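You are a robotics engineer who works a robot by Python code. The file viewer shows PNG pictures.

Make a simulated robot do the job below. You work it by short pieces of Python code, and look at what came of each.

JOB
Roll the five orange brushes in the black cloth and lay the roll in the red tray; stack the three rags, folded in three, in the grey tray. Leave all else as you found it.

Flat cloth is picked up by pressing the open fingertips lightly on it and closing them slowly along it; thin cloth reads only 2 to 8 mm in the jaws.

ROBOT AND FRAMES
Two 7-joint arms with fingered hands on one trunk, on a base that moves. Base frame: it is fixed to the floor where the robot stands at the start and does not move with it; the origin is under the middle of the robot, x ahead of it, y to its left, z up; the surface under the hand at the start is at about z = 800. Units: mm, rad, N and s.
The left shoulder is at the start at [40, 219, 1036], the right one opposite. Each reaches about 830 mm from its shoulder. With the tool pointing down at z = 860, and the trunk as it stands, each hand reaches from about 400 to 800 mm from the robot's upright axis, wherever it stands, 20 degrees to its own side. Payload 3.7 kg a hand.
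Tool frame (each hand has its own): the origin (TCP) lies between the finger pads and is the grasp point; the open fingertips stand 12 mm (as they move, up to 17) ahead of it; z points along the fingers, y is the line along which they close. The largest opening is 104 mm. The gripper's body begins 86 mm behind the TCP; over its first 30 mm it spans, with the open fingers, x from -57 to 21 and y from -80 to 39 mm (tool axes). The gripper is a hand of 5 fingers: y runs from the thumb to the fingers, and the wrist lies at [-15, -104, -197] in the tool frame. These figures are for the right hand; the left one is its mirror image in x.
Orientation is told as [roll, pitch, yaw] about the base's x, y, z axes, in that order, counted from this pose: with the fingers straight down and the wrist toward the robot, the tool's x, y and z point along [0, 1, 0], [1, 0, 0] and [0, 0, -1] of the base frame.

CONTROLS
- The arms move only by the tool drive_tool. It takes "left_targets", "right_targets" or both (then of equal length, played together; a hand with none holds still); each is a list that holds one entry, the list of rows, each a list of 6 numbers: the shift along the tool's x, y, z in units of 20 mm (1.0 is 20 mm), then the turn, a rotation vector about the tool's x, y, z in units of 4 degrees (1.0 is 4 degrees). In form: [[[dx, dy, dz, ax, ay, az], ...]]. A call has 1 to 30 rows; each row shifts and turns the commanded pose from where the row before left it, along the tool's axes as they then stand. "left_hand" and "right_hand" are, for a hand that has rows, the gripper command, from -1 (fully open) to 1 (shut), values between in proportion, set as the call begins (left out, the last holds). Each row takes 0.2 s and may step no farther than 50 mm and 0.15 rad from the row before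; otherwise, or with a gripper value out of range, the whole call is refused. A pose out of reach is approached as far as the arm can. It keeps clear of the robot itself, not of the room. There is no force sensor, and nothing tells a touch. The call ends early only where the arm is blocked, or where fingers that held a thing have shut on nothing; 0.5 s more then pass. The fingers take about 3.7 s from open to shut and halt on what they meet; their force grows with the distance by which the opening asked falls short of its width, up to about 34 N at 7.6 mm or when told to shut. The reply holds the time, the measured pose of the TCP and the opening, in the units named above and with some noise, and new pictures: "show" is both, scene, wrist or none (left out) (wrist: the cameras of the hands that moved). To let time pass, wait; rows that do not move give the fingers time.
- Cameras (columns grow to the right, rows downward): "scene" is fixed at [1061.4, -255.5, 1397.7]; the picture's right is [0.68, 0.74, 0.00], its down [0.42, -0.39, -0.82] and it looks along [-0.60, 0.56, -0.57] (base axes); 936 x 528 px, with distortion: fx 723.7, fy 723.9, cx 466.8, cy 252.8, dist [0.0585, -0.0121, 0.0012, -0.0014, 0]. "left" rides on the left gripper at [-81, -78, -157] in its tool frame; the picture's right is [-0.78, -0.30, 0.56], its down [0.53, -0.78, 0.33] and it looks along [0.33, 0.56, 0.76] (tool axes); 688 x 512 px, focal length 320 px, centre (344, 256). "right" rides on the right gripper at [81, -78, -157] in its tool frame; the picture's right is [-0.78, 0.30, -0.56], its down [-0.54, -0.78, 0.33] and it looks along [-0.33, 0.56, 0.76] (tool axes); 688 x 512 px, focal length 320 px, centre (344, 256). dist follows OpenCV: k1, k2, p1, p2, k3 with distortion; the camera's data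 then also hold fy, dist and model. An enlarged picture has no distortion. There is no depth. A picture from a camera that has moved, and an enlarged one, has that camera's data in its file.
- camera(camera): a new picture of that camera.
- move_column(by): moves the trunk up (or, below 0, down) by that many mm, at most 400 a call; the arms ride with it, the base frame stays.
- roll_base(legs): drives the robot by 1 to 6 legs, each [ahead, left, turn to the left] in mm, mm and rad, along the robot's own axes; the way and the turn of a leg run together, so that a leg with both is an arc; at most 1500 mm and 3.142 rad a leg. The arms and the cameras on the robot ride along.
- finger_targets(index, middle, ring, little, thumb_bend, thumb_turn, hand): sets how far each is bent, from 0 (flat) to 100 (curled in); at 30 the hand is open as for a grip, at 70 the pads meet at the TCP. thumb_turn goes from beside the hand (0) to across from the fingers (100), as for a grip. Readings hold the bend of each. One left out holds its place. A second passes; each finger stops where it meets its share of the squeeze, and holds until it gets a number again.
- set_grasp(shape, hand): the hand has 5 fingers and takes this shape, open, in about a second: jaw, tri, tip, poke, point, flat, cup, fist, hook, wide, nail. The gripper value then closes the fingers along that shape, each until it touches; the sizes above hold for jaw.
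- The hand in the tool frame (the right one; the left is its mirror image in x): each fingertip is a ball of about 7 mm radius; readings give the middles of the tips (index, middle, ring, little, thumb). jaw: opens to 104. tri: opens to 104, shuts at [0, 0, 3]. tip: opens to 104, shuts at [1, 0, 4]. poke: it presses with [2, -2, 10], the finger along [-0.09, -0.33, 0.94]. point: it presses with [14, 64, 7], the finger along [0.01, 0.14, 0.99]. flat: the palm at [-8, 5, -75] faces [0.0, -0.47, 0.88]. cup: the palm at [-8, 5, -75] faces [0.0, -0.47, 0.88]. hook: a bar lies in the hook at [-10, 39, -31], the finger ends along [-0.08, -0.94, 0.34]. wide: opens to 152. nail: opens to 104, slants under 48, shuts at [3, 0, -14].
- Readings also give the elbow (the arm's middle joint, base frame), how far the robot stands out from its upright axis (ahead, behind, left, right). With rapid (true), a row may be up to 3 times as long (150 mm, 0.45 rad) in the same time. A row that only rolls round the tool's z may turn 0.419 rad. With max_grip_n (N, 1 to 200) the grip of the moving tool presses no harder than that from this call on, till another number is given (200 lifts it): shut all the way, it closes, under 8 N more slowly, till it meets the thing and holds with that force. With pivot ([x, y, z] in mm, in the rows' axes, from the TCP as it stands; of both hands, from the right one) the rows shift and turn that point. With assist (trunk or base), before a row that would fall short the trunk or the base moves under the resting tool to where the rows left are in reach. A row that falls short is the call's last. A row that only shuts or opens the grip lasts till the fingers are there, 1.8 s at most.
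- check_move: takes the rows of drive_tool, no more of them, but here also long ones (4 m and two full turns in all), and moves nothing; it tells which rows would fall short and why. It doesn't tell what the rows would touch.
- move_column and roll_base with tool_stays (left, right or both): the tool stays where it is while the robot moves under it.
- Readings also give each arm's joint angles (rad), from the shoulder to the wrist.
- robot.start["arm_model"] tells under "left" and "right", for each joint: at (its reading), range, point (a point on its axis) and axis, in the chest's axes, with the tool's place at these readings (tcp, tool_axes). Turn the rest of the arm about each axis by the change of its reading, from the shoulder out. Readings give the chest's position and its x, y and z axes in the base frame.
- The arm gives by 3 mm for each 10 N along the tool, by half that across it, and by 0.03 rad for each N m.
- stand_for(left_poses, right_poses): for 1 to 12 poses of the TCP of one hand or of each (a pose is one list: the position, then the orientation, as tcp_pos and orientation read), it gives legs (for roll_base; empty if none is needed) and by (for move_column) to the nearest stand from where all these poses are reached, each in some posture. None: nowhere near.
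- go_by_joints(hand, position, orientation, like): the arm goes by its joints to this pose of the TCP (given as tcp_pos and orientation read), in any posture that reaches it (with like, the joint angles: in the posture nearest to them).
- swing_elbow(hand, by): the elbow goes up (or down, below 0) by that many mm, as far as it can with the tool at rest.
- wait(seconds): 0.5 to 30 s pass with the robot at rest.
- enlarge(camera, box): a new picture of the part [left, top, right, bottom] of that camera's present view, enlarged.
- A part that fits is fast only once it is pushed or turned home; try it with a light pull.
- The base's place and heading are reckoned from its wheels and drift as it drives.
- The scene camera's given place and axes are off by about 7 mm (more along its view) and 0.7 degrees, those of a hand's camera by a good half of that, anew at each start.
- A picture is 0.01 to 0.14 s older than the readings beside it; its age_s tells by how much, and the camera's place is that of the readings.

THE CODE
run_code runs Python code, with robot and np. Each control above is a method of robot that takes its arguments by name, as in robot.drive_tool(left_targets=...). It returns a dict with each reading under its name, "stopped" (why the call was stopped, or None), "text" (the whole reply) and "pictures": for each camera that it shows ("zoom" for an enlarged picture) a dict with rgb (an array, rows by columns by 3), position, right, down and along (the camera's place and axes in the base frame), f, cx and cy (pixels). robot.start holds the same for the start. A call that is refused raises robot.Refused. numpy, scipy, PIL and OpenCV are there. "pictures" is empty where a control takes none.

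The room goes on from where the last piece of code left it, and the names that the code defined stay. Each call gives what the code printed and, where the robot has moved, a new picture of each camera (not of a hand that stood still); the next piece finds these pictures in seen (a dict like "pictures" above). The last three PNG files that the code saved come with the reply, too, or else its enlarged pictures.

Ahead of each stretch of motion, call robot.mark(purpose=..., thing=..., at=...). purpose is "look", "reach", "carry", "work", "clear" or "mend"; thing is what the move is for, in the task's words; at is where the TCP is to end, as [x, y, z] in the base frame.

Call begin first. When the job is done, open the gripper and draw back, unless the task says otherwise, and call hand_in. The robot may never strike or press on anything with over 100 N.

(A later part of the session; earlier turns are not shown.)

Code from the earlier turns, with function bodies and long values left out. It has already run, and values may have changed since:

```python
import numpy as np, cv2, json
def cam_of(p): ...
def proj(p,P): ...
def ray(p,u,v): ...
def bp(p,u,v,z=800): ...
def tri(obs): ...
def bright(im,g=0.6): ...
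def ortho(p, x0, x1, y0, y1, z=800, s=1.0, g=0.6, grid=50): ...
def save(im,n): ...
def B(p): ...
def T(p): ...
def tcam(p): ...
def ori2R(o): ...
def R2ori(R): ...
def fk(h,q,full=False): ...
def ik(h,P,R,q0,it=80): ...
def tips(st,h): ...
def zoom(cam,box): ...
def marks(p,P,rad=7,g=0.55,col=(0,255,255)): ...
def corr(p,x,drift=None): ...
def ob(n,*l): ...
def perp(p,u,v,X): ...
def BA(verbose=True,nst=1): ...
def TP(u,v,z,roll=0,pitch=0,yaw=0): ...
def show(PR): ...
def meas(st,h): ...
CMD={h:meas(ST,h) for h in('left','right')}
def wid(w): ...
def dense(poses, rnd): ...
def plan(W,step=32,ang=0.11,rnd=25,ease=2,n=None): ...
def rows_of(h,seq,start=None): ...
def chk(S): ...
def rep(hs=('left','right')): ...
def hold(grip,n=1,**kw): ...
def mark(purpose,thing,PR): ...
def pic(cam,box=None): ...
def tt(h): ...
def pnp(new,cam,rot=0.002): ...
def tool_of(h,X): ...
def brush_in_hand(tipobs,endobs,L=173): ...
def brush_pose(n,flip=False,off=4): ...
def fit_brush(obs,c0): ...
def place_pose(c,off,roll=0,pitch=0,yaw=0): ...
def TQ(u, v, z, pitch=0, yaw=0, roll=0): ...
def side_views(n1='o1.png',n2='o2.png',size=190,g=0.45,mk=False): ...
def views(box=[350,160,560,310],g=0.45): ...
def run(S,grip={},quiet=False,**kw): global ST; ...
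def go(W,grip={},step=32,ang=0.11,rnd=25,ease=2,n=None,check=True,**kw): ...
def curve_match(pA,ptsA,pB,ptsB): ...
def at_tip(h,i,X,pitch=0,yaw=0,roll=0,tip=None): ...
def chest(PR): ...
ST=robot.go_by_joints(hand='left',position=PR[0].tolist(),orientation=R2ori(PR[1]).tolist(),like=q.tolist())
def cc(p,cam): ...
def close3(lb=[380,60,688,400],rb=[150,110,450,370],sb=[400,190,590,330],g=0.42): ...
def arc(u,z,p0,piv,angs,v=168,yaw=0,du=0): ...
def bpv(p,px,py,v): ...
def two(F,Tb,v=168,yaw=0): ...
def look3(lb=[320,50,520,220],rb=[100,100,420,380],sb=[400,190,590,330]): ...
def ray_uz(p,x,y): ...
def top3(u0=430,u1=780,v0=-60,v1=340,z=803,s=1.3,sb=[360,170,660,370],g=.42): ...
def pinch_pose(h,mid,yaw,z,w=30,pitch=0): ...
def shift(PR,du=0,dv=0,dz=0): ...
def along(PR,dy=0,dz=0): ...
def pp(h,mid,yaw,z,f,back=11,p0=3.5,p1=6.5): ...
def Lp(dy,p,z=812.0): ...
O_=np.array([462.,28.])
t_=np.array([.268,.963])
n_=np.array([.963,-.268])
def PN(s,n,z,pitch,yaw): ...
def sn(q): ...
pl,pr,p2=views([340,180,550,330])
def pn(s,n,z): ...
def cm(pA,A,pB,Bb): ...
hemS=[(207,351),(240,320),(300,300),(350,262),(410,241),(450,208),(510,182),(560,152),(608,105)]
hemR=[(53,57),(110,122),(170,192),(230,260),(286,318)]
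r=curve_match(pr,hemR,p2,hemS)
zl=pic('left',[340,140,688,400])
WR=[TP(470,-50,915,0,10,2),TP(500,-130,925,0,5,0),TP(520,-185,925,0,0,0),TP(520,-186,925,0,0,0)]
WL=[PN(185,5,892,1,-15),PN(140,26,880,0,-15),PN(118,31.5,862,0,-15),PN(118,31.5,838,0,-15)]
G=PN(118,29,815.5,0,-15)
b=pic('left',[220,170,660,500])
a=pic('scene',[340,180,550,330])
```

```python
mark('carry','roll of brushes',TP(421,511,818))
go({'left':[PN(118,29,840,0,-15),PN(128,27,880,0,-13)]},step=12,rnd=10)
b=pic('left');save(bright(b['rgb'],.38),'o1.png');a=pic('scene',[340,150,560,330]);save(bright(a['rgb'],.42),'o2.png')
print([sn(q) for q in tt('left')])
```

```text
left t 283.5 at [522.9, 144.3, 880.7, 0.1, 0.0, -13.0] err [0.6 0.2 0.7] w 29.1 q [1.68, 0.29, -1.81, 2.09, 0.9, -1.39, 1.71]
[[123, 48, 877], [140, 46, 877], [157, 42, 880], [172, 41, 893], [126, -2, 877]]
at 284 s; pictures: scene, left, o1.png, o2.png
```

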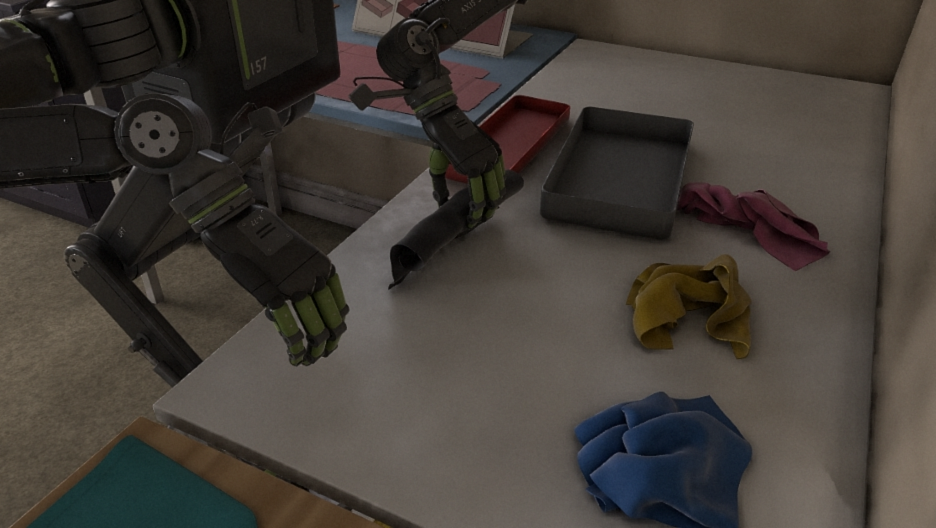

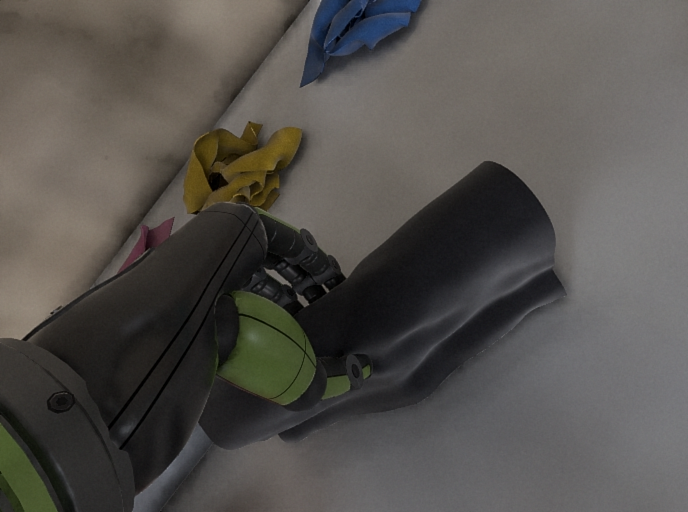

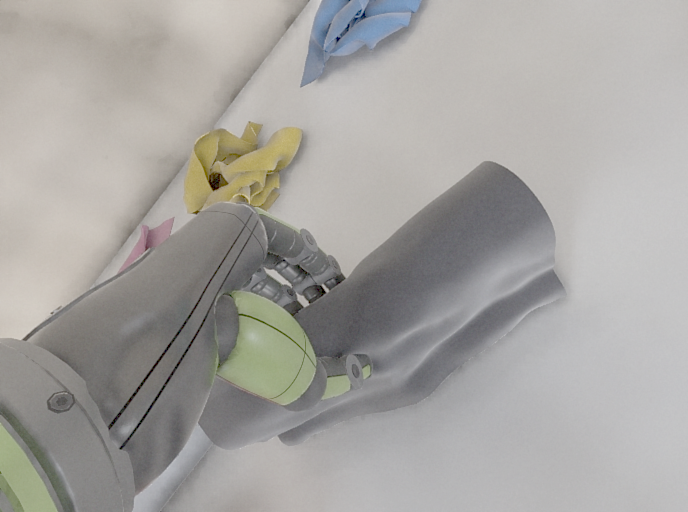

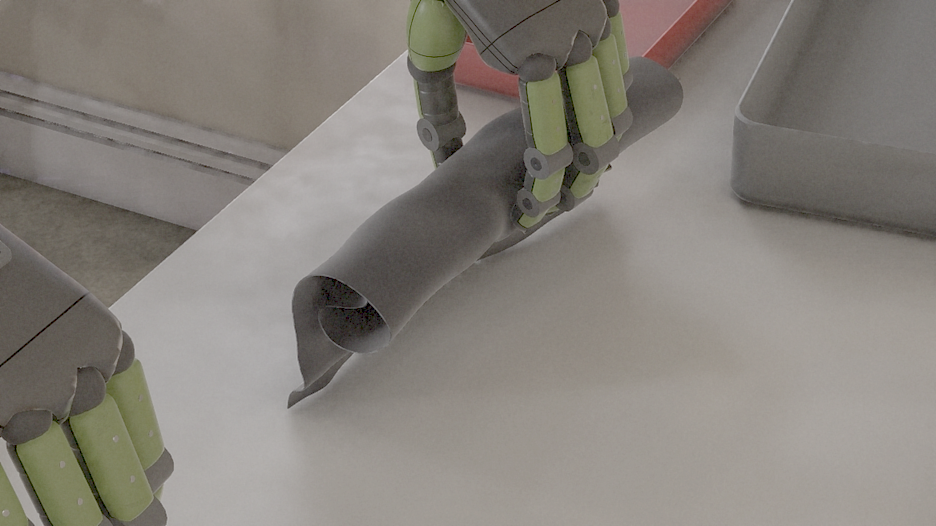

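```python
def tool(h,X):
    P,R=meas(ST,h);return (R.T@(B(X)-P)).round(0)
q,e=tri([(a,289,407),(b,566,296)]);print('low right corner',q.round(),e,tool('left',q))
for nm,(x,y) in dict(top=(312,276),rear=(292,300),hang=(298,360),knee=(304,386),front=(390,335),bottom=(362,352),inner=(319,320)).items():
    A=bp(a,x,y,800);C=bp(a,x,y,900);ta,tc=tool('left',A),tool('left',C);t=(tool('left',q)[0]-ta[0])/(tc[0]-ta[0]);print(nm,(ta+t*(tc-ta)).round())
ps=pic('scene',[420,70,720,260])
save(np.hstack([ortho(ps,330,800,260,700,z=z,s=1.6,g=.55) for z in (828,852)]),'o1.png');save(bright(ps['rgb'],.55),'o2.png')
```

```text
low right corner [469.  41. 800.] [1.7, 1.7] [-113.  -30.   80.]
top [-113.  -12.   -0.]
rear [-113.  -26.   19.]
hang [-113.  -25.   52.]
knee [-113.  -21.   65.]
front [-113.   34.   10.]
bottom [-113.   16.   27.]
inner [-113.   -9.   22.]
at 285 s; pictures: o1.png, o2.png
```

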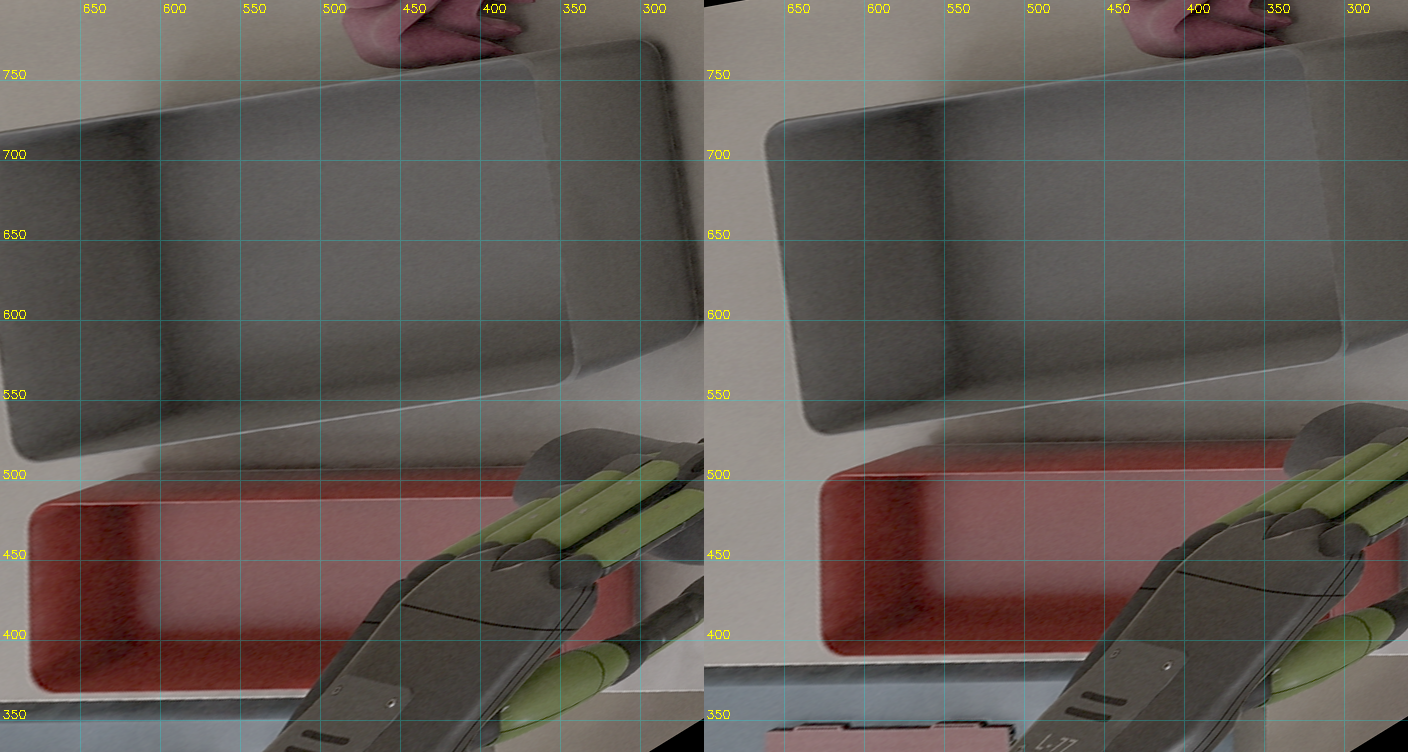

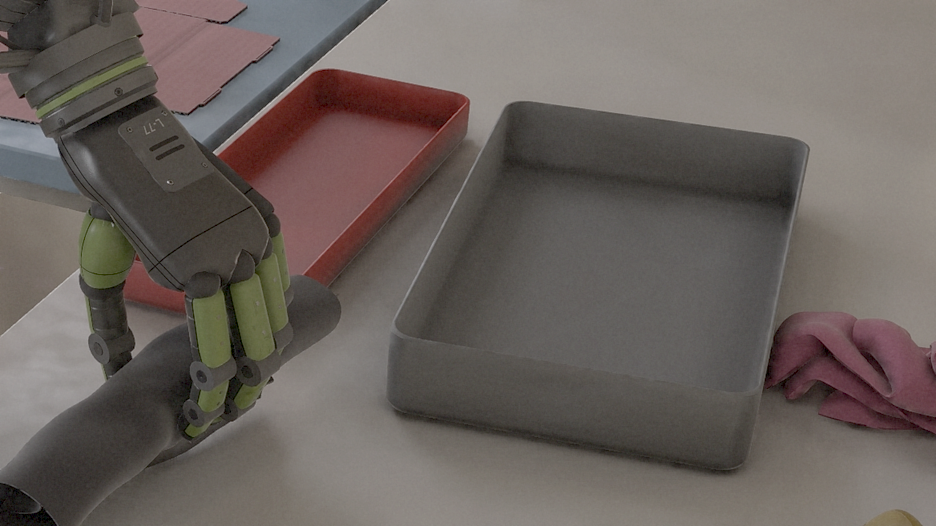

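```python
WL=[TP(535,200,900,0,0,-6),TP(535,400,898,0,0,1),TP(533,507,896,0,0,1),TP(485,507,890,0,0,1),TP(455,507,862,0,0,1),TP(428,507,842,0,0,1),TP(421,507,819,0,0,1)]
S=plan({'left':WL},step=45);print(len(S['left']),chk(S)['text'].split('\n')[0][:500])
import inspect;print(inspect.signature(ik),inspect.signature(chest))
print(robot.start['arm_model']['left'] if 0 else [ (j['range']) for j in robot.start['arm_model']['left']['joints']] if 'joints' in robot.start['arm_model']['left'] else robot.start['arm_model']['left'].keys())
```

```text
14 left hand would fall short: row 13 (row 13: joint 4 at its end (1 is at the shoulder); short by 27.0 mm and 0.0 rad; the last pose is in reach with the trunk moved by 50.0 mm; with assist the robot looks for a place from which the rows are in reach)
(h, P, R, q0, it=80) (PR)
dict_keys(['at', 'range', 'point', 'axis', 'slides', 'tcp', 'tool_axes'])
at 285 s; pictures: scene
```

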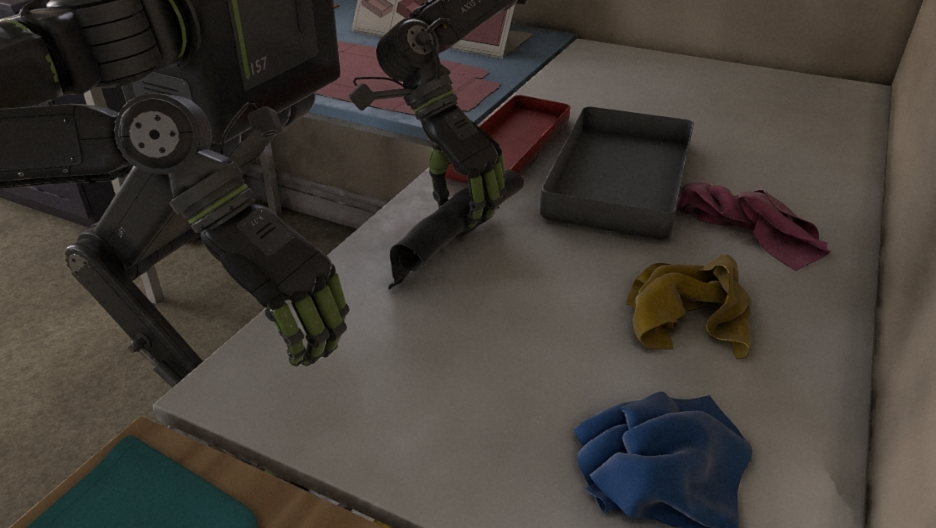

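```python
mark('carry','roll of brushes',TP(421,507,818))
ST=robot.move_column(by=80,tool_stays='both');print(ST['stopped'],T(ST['chest position']))
for h in('left','right'):CMD[h]=meas(ST,h)
rep()
WL=[TP(530,200,902,0,0,-4),TP(534,400,900,0,0,1),TP(533,507,896,0,0,1)]
go({'left':WL},step=30,rnd=40,ease=3)
b=pic('left');save(bright(b['rgb'],.45),'o1.png');a=pic('scene',[420,70,660,240]);save(bright(a['rgb'],.45),'o2.png')
```

```text
None [ 120.18281762  174.94556396 1194.9       ]
left t 286.6 at [522.6, 144.1, 880.1, 0.1, 0.0, -13.1] err [0. 0. 0.] w 28.5 q [1.53, 0.25, -1.95, 2.02, 0.69, -1.32, 1.78]
right t 286.6 at [520.0, -186.0, 925.0, 0.1, 0.1, -0.0] err [0. 0. 0.] w 29.1 q [1.62, 1.57, -1.9, 2.22, -2.24, 0.88, -2.25]
left t 291.3 at [532.7, 506.8, 895.6, -0.2, 0.2, 1.1] err [-0.3 -0.2 -0.4] w 28.5 q [1.72, 1.42, -2.13, 2.2, 0.72, -0.86, 1.16]
at 291 s; pictures: scene, left, o1.png, o2.png
```

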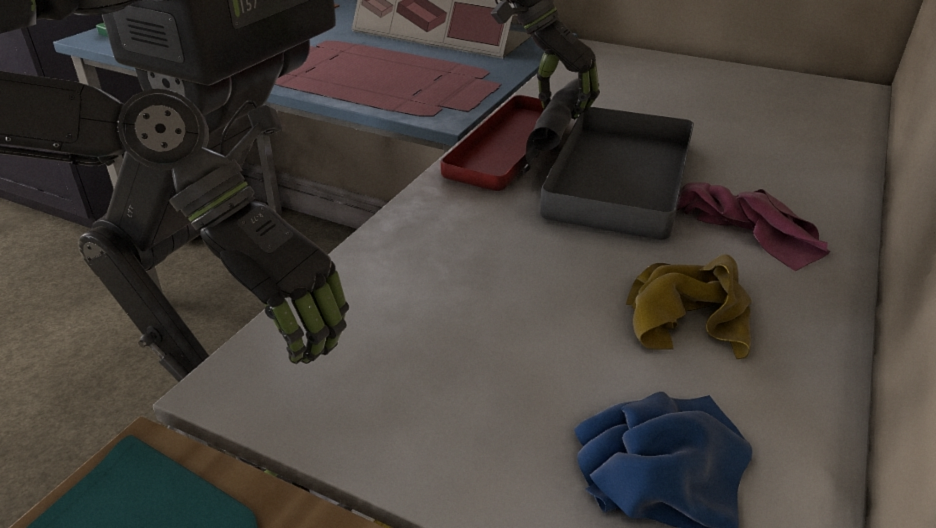

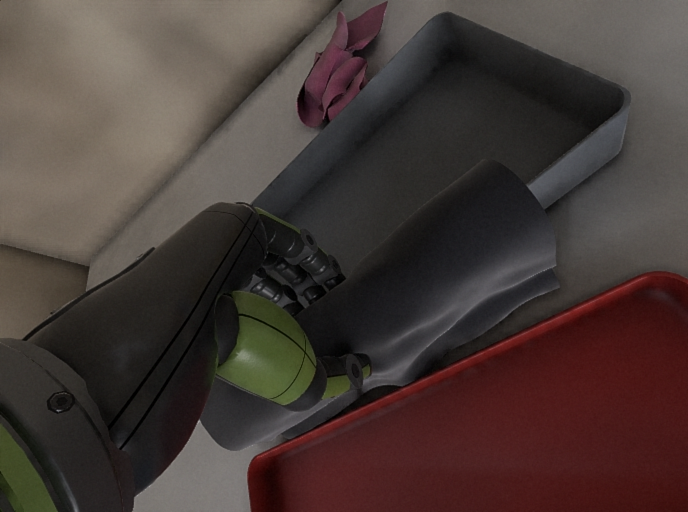

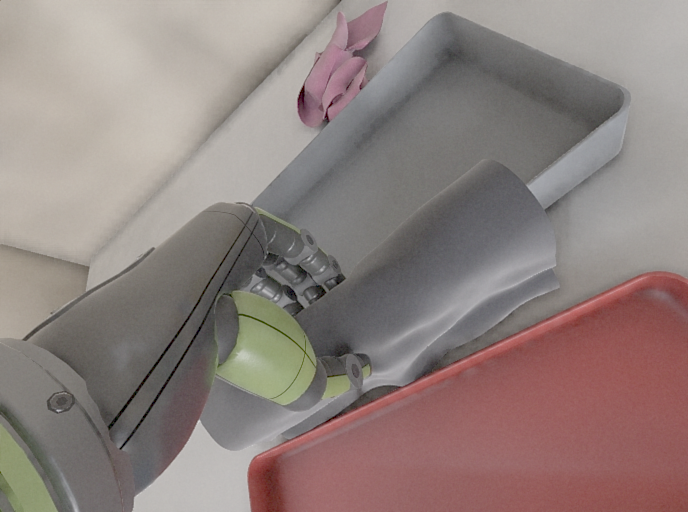

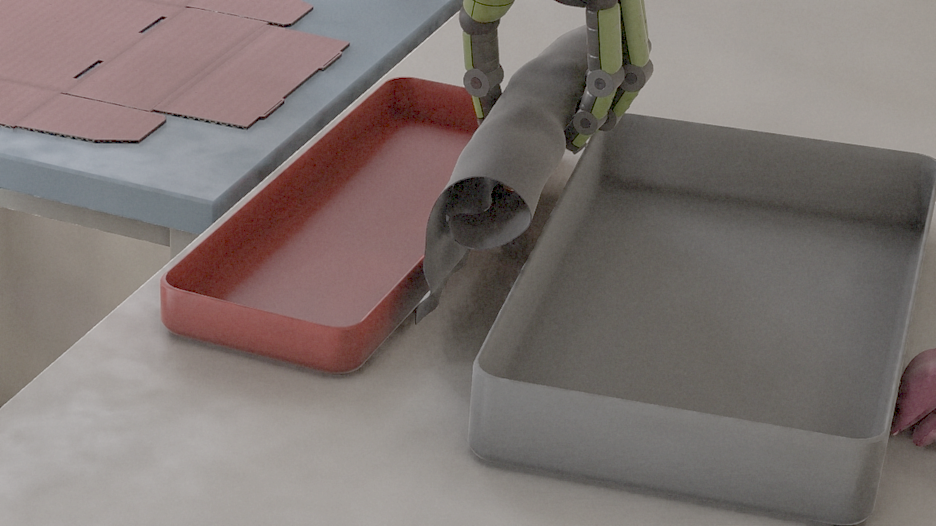

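```python
print('far rim',[bp(b,x,y,828).round(1).tolist() for x,y in [(275,450),(400,390),(520,332),(640,274)]])
print('ends',bp(b,249,490,828).round(1),bp(b,675,273,828).round(1))
print('grey near wall',bp(b,530,183,852).round(1),bp(b,620,112,852).round(1))
q,e=tri([(a,416,323),(b,559,287)]);print('low corner',q.round(),e)
print('left end',bp(b,283,438,815).round(),bp(b,235,449,890).round())
save(ortho(b,340,640,320,700,z=828,s=2,g=.45),'o1.png')
```

```text
far rim [[492.7, 640.7, 828.0], [494.7, 516.3, 828.0], [496.3, 428.2, 828.0], [497.5, 360.1, 828.0]]
ends [473.  676.1 828. ] [490.9 348.4 828. ]
grey near wall [567.5 374.8 852. ] [576.1 316.6 852. ]
low corner [511. 394. 818.] [2.0, 2.0]
left end [501. 642. 815.] [493. 615. 890.]
at 291 s; pictures: o1.png
```

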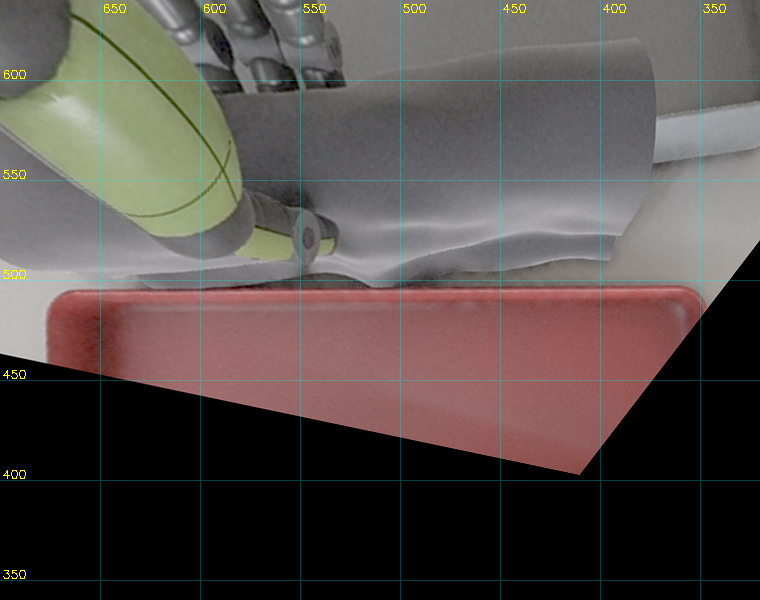

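```python
WL=[TP(490,504,890,0,0,1),TP(460,503,866,0,0,1),TP(436,503,846,0,0,1),TP(429,503,836,0,0,1)]
go({'left':WL},step=14,rnd=15,ease=2)
b=pic('left');save(bright(b['rgb'],.45),'o1.png');a=pic('scene',[420,80,600,210]);save(bright(a['rgb'],.45),'o2.png')
```

```text
left t 293.9 at [428.0, 501.9, 835.8, -0.1, 0.1, 1.0] err [-1.  -1.1 -0.2] w 28.5 q [1.49, 1.59, -2.27, 2.39, 0.2, -0.83, 1.44]
at 294 s; pictures: scene, left, o1.png, o2.png
```

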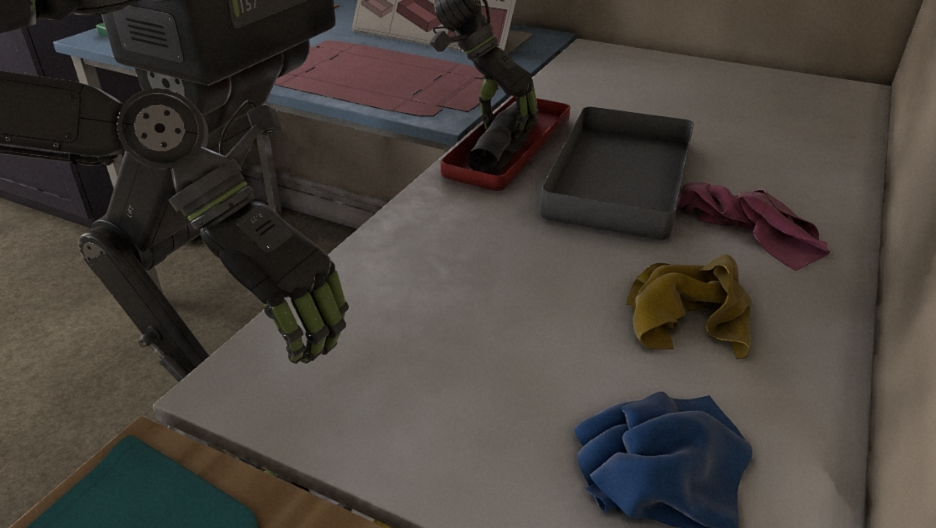

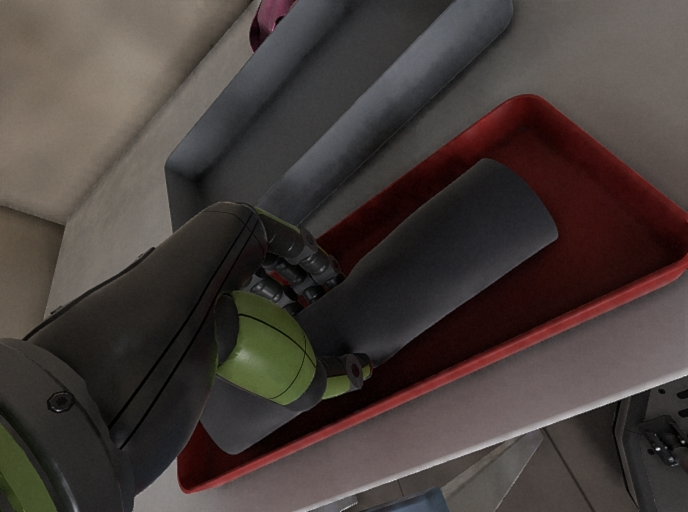

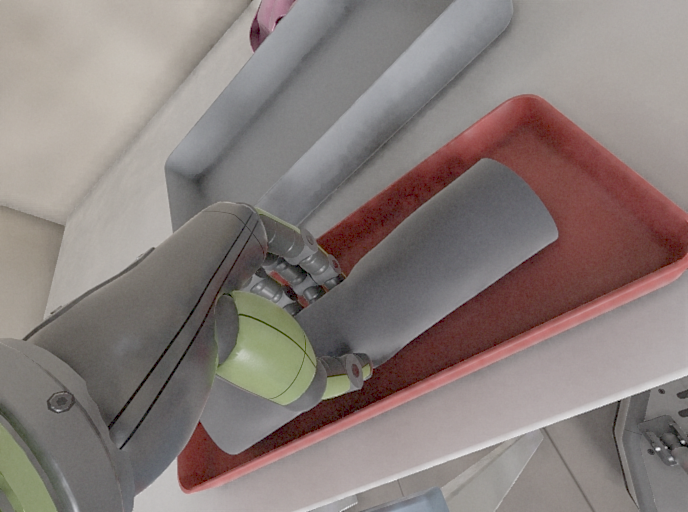

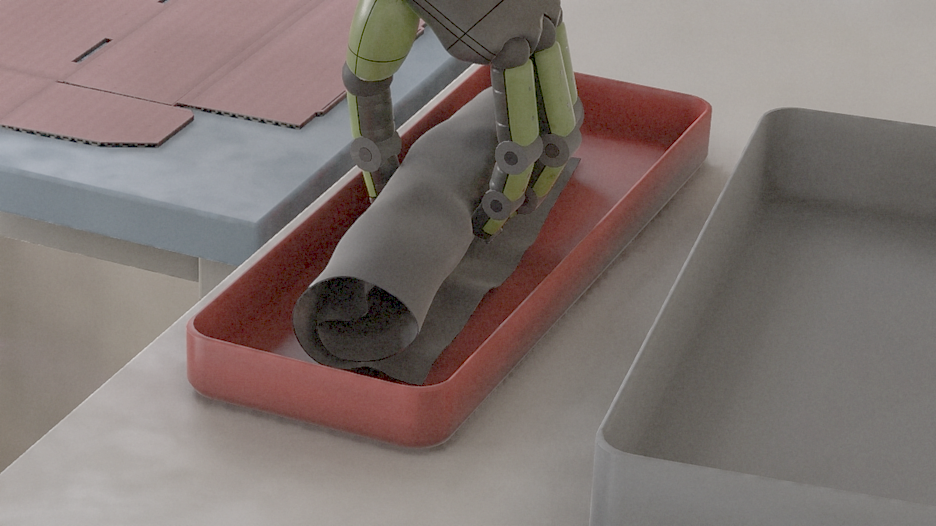

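```python
G=TP(428,503,822,0,0,-2)
go({'left':[G]},n=3,ease=1)
mark('clear','roll of brushes',TP(470,503,905))
run({'left':[G]*4},{'left':48})
b=pic('left');save(bright(b['rgb'],.45),'o1.png');a=pic('scene',[420,80,600,210]);save(bright(a['rgb'],.45),'o2.png')
```

```text
left t 295.0 at [426.8, 501.8, 823.5, 0.0, 0.2, -2.1] err [-1.2 -1.2  1.5] w 28.2 q [1.46, 1.57, -2.28, 2.35, 0.16, -0.77, 1.43]
left t 296.7 at [427.1, 502.6, 821.6, 0.0, 0.3, -2.0] err [-0.9 -0.4 -0.4] w 47.4 q [1.46, 1.57, -2.28, 2.35, 0.15, -0.77, 1.44]
at 297 s; pictures: scene, left, o1.png, o2.png
```

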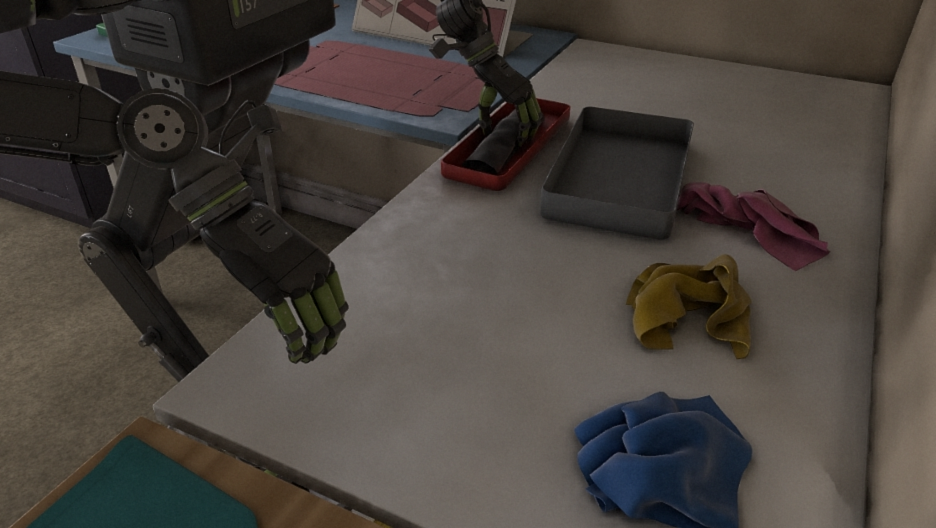

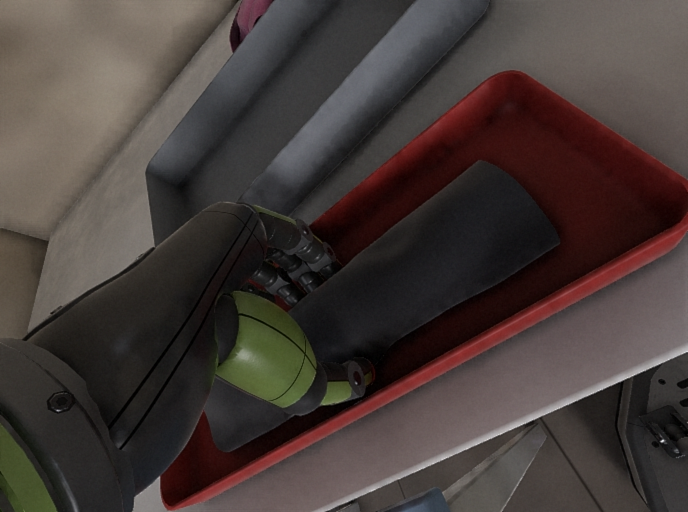

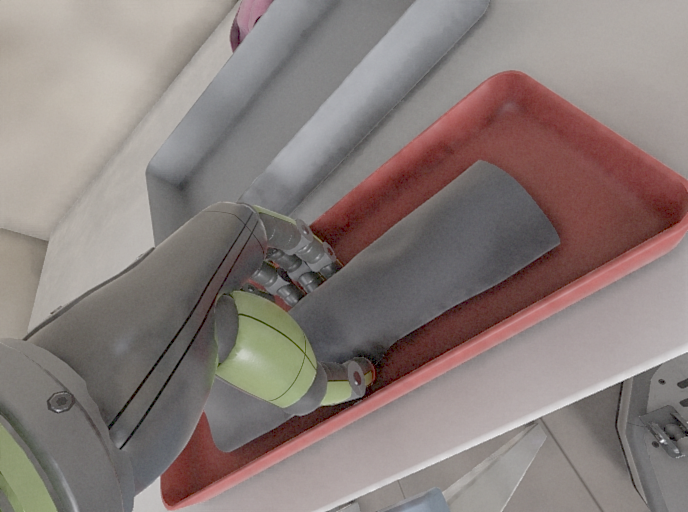

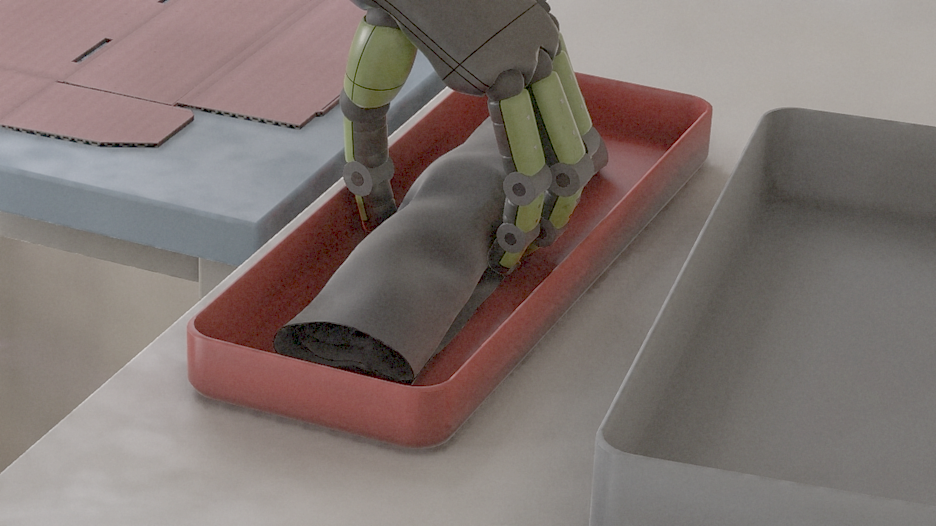

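```python
mark('clear','roll of brushes',TP(470,495,890))
go({'left':[TP(428,503,843,0,0,-2),TP(446,501,868,0,0,-1),TP(480,485,892,0,0,1)]},{'left':53},step=14,rnd=10,ease=1)
b=pic('left');a=pic('scene',[420,80,600,210]);save(np.hstack([bright(b['rgb'],.45),bright(a['rgb'],.45)[:512]]),'o1.png')
mark('mend','grey tray',TP(568,365,838))
go({'left':[TP(545,400,892,0,0,6),TP(568,365,885,0,0,8),TP(568,365,872,0,0,8)]},{'left':24},step=28,rnd=15)
b2=pic('left');a2=pic('scene',[420,70,720,260]);save(bright(a2['rgb'],.5),'o2.png');save(ortho(b2,480,800,260,520,z=852,s=2,g=.5),'o3.png')
```

```text
left t 298.6 at [479.2, 484.5, 891.7, 0.2, 0.0, 1.3] err [-0.8 -0.5 -0.3] w 52.1 q [1.58, 1.5, -2.06, 2.4, 0.55, -0.96, 1.28]
left t 300.7 at [567.6, 364.6, 871.7, -0.1, 0.0, 8.0] err [-0.4 -0.4 -0.3] w 23.6 q [1.46, 0.89, -1.91, 2.14, 0.59, -1.25, 1.68]
at 301 s; pictures: scene, left, o1.png, o2.png, o3.png
```

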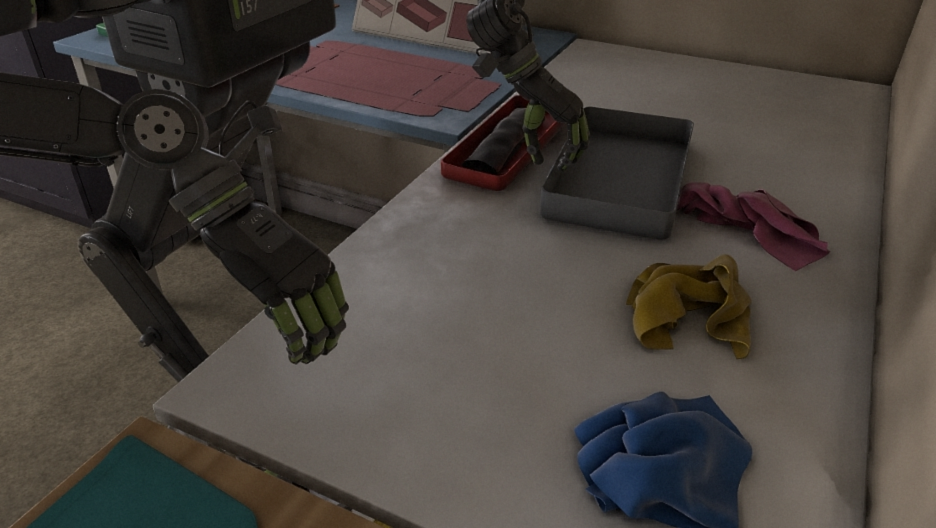

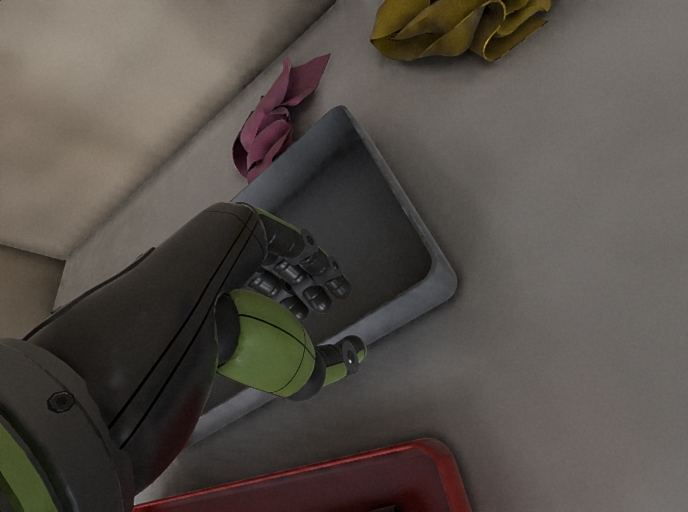

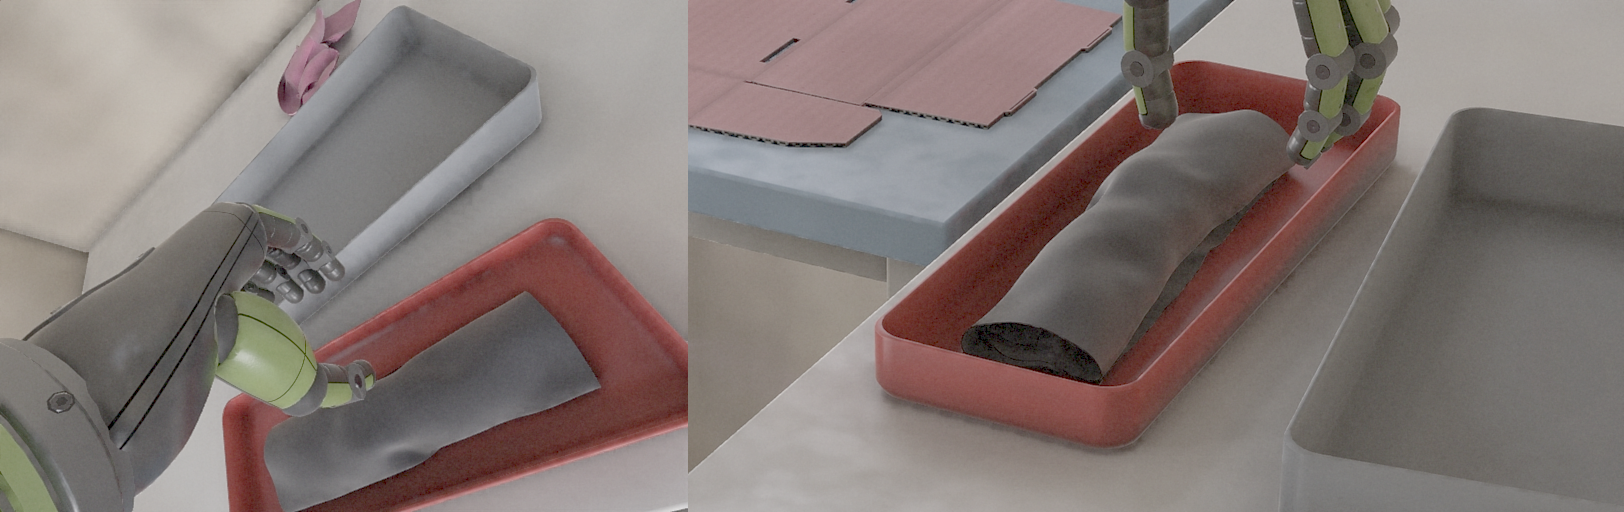

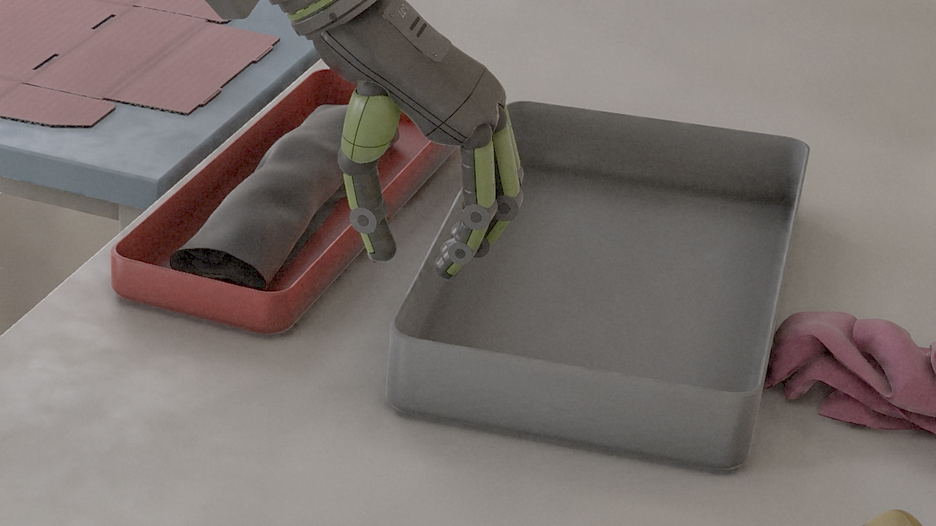

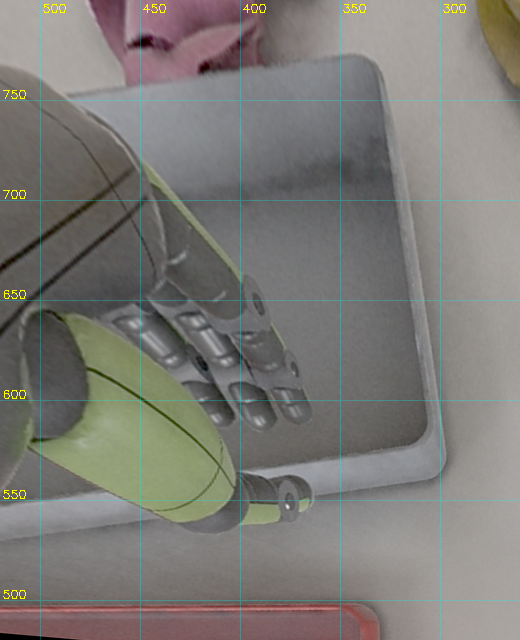

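```python
G=TP(570,365,838,0,0,8)
go({'left':[G]},step=16,ease=1)
run({'left':[G]*4},{'left':0},max_grip_n=6)
mark('mend','grey tray',TP(527,372,838))
go({'left':[TP(527,372,838.5,0,0,0)]},step=10,ease=2)
s0=robot.start['pictures']['scene']['rgb'];s1=robot.camera(camera='scene')['pictures']['scene']['rgb']
def crop(im): return cv2.resize(bright(im[80:260,420:740],.55),None,fx=3,fy=3,interpolation=cv2.INTER_CUBIC)
c0,c1=crop(s0),crop(s1);ov=c1.copy();e=cv2.Canny(cv2.GaussianBlur(c0,(7,7),0),15,40);ov[e>0]=(0,255,0);save(ov,'o1.png')
```

```text
left t 302.3 at [569.8, 365.2, 838.0, -0.1, 0.0, 7.9] err [-0.2  0.2  0. ] w 23.6 q [1.37, 0.86, -1.92, 2.08, 0.5, -1.21, 1.7]
left t 304.2 at [569.5, 365.4, 838.1, -0.1, 0.0, 7.8] err [-0.5  0.4  0.1] w 0.0 q [1.38, 0.86, -1.92, 2.08, 0.5, -1.21, 1.7]
left t 306.1 at [526.3, 372.3, 838.1, -0.2, 0.1, -0.0] err [-0.7  0.3 -0.4] w 0.0 q [1.37, 0.98, -1.98, 2.22, 0.4, -1.15, 1.64]
at 306 s; pictures: scene, left, o1.png
```

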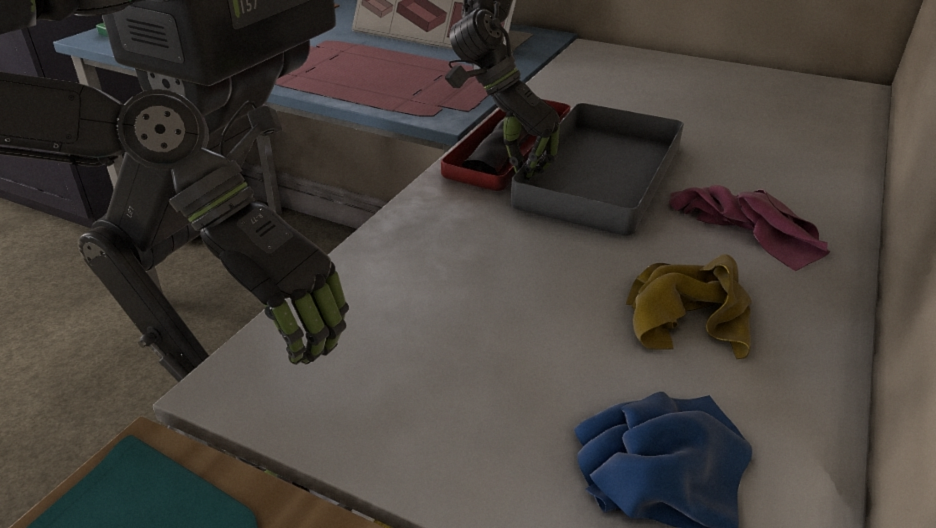

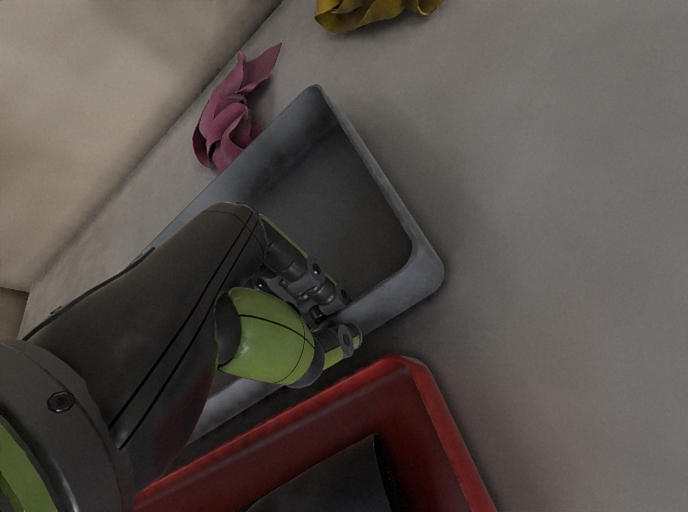

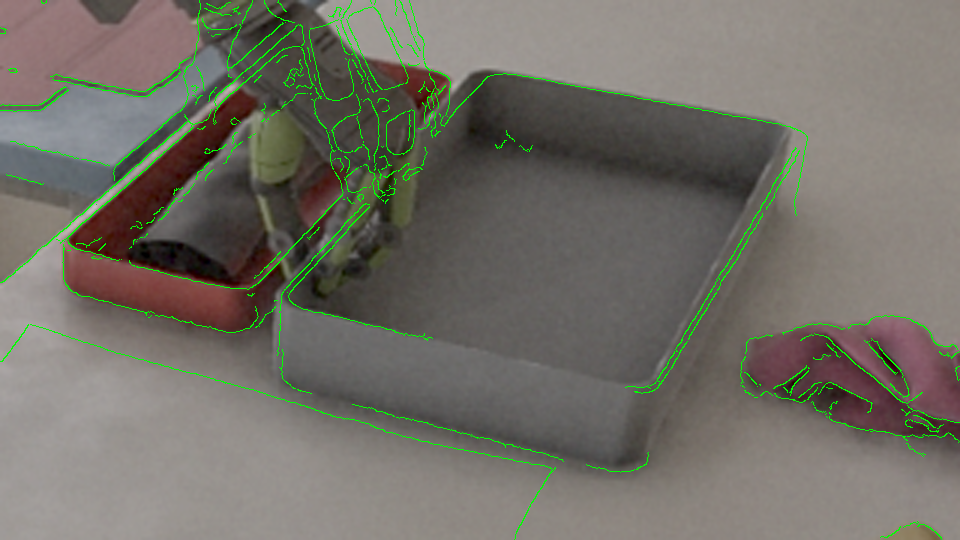

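```python
zb=pic('scene',[540,375,800,528]);zy=pic('scene',[600,245,800,370]);zp=pic('scene',[660,172,850,280])
save(bright(zb['rgb'],.6),'o1.png');save(bright(zy['rgb'],.6),'o2.png');save(bright(zp['rgb'],.6),'o3.png')
```

```text
at 306 s; pictures: o1.png, o2.png, o3.png
```

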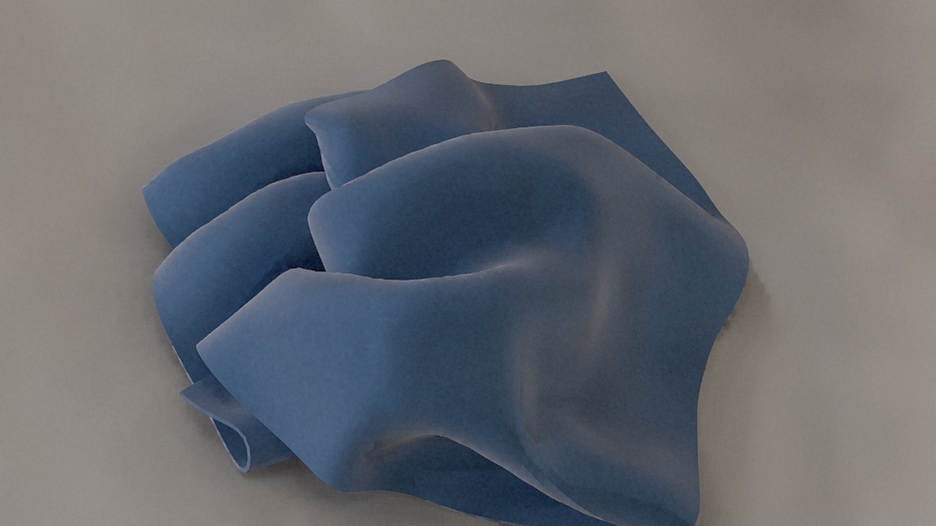

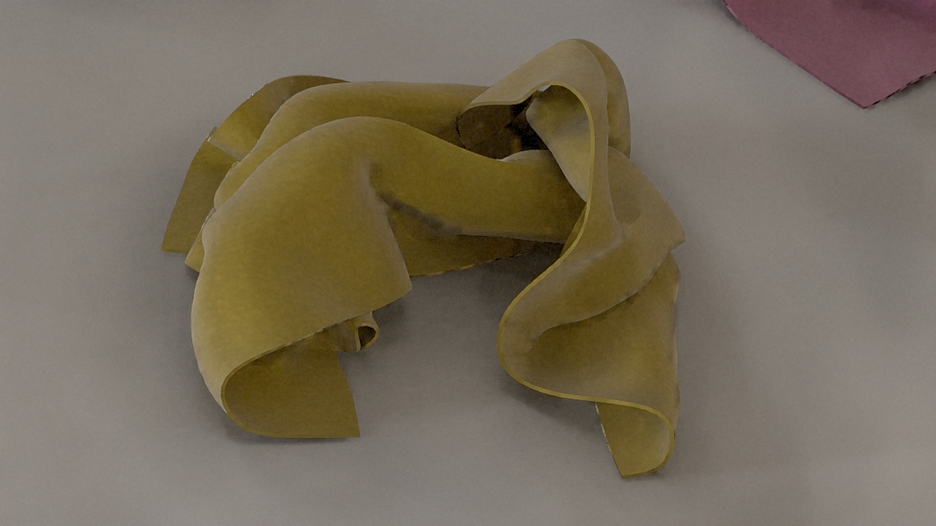

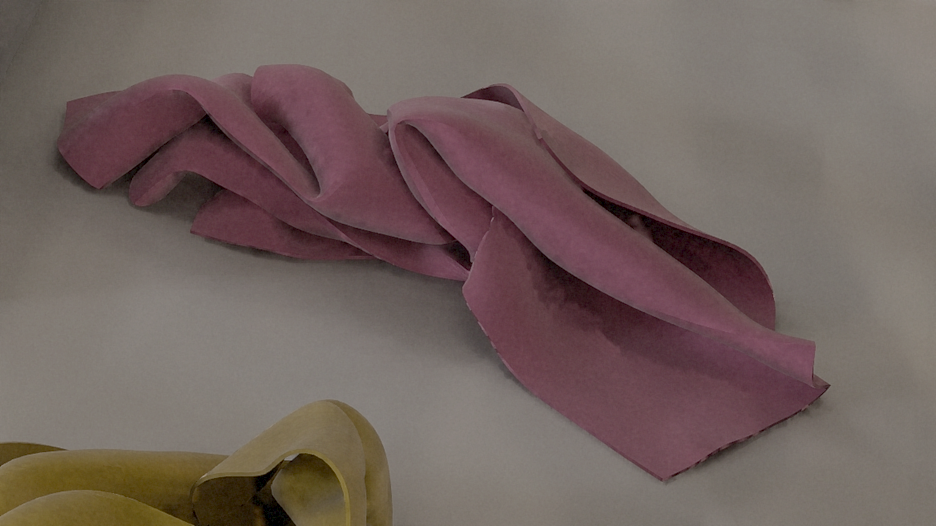

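```python
print([l for l in ST['text'].split('\n') if 'stands out' in l or 'ahead' in l], {k:v for k,v in ST.items() if not k.startswith(('left','right','text','pictures'))})
G=CMD['left']
mark('clear','grey tray',TP(540,372,890))
run({'left':[G,G,shift(G,0,0,3),shift(G,0,0,14),shift(G,2,0,32)]},{'left':18},max_grip_n=20)
WL=[TP(560,365,910,0,-3,0),TP(690,300,935,0,-12,-10)]
WR=[TP(570,-110,935,0,-3,5),TP(690,30,935,0,-12,30)]
mark('reach','yellow rag',WL[-1])
go({'left':WL,'right':WR},{'left':35,'right':35},step=32,rnd=40)
pl=pic('left');pr=pic('right')
def zoomat(cam,X,half=110):
    full=pic(cam);uv=proj(full,np.array(X,float))[0];H,W=full['rgb'].shape[:2]
    w=2*half*full['f']/np.linalg.norm(T(full['position'])-X) if 0 else 2*half
    hh=w*H/W;x0=np.clip(uv[0]-w/2,0,W-w);y0=np.clip(uv[1]-hh/2,0,H-hh)
    return pic(cam,[x0,y0,x0+w,y0+hh])
yl=zoomat('left',[826,207,820],130);yr=zoomat('right',[826,207,820],130)
save(bright(yl['rgb'],.6),'o1.png');save(bright(yr['rgb'],.6),'o2.png')
```

```text
['stands out: [460.0, 320.0, 540.0, 600.0]'] {'stopped': None, 't': 306.1, 'trunk travel left (down, up)': [-434.0, 38.0], 'robot x, y, heading': [45.6, 202.0, 0.345], 'stands out': [460.0, 320.0, 540.0, 600.0], 'chest position': [52.4, 207.0, 1197.4], 'chest axes': [[0.9408, 0.3391, -0.0014], [-0.3391, 0.9408, 0.0005], [0.0015, 0.0, 1.0]]}
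left t 308.5 at [528.4, 372.2, 870.3, -0.1, 0.1, 0.1] err [-0.6  0.2 -0.2] w 17.7 q [1.43, 1.0, -1.94, 2.27, 0.5, -1.19, 1.59]
left t 311.3 at [689.6, 301.0, 935.5, 0.0, -12.1, -9.7] err [-0.4  1.   0.5] w 33.8 q [1.56, 0.71, -1.85, 1.84, 0.6, -0.94, 1.39]
right t 311.3 at [689.8, 30.8, 936.2, 0.1, -11.9, 30.2] err [-0.2  0.8  1.2] w 36.0 q [1.62, 0.82, -1.92, 1.74, -2.22, 0.52, -2.32]
at 311 s; pictures: scene, right, left, o1.png, o2.png
```

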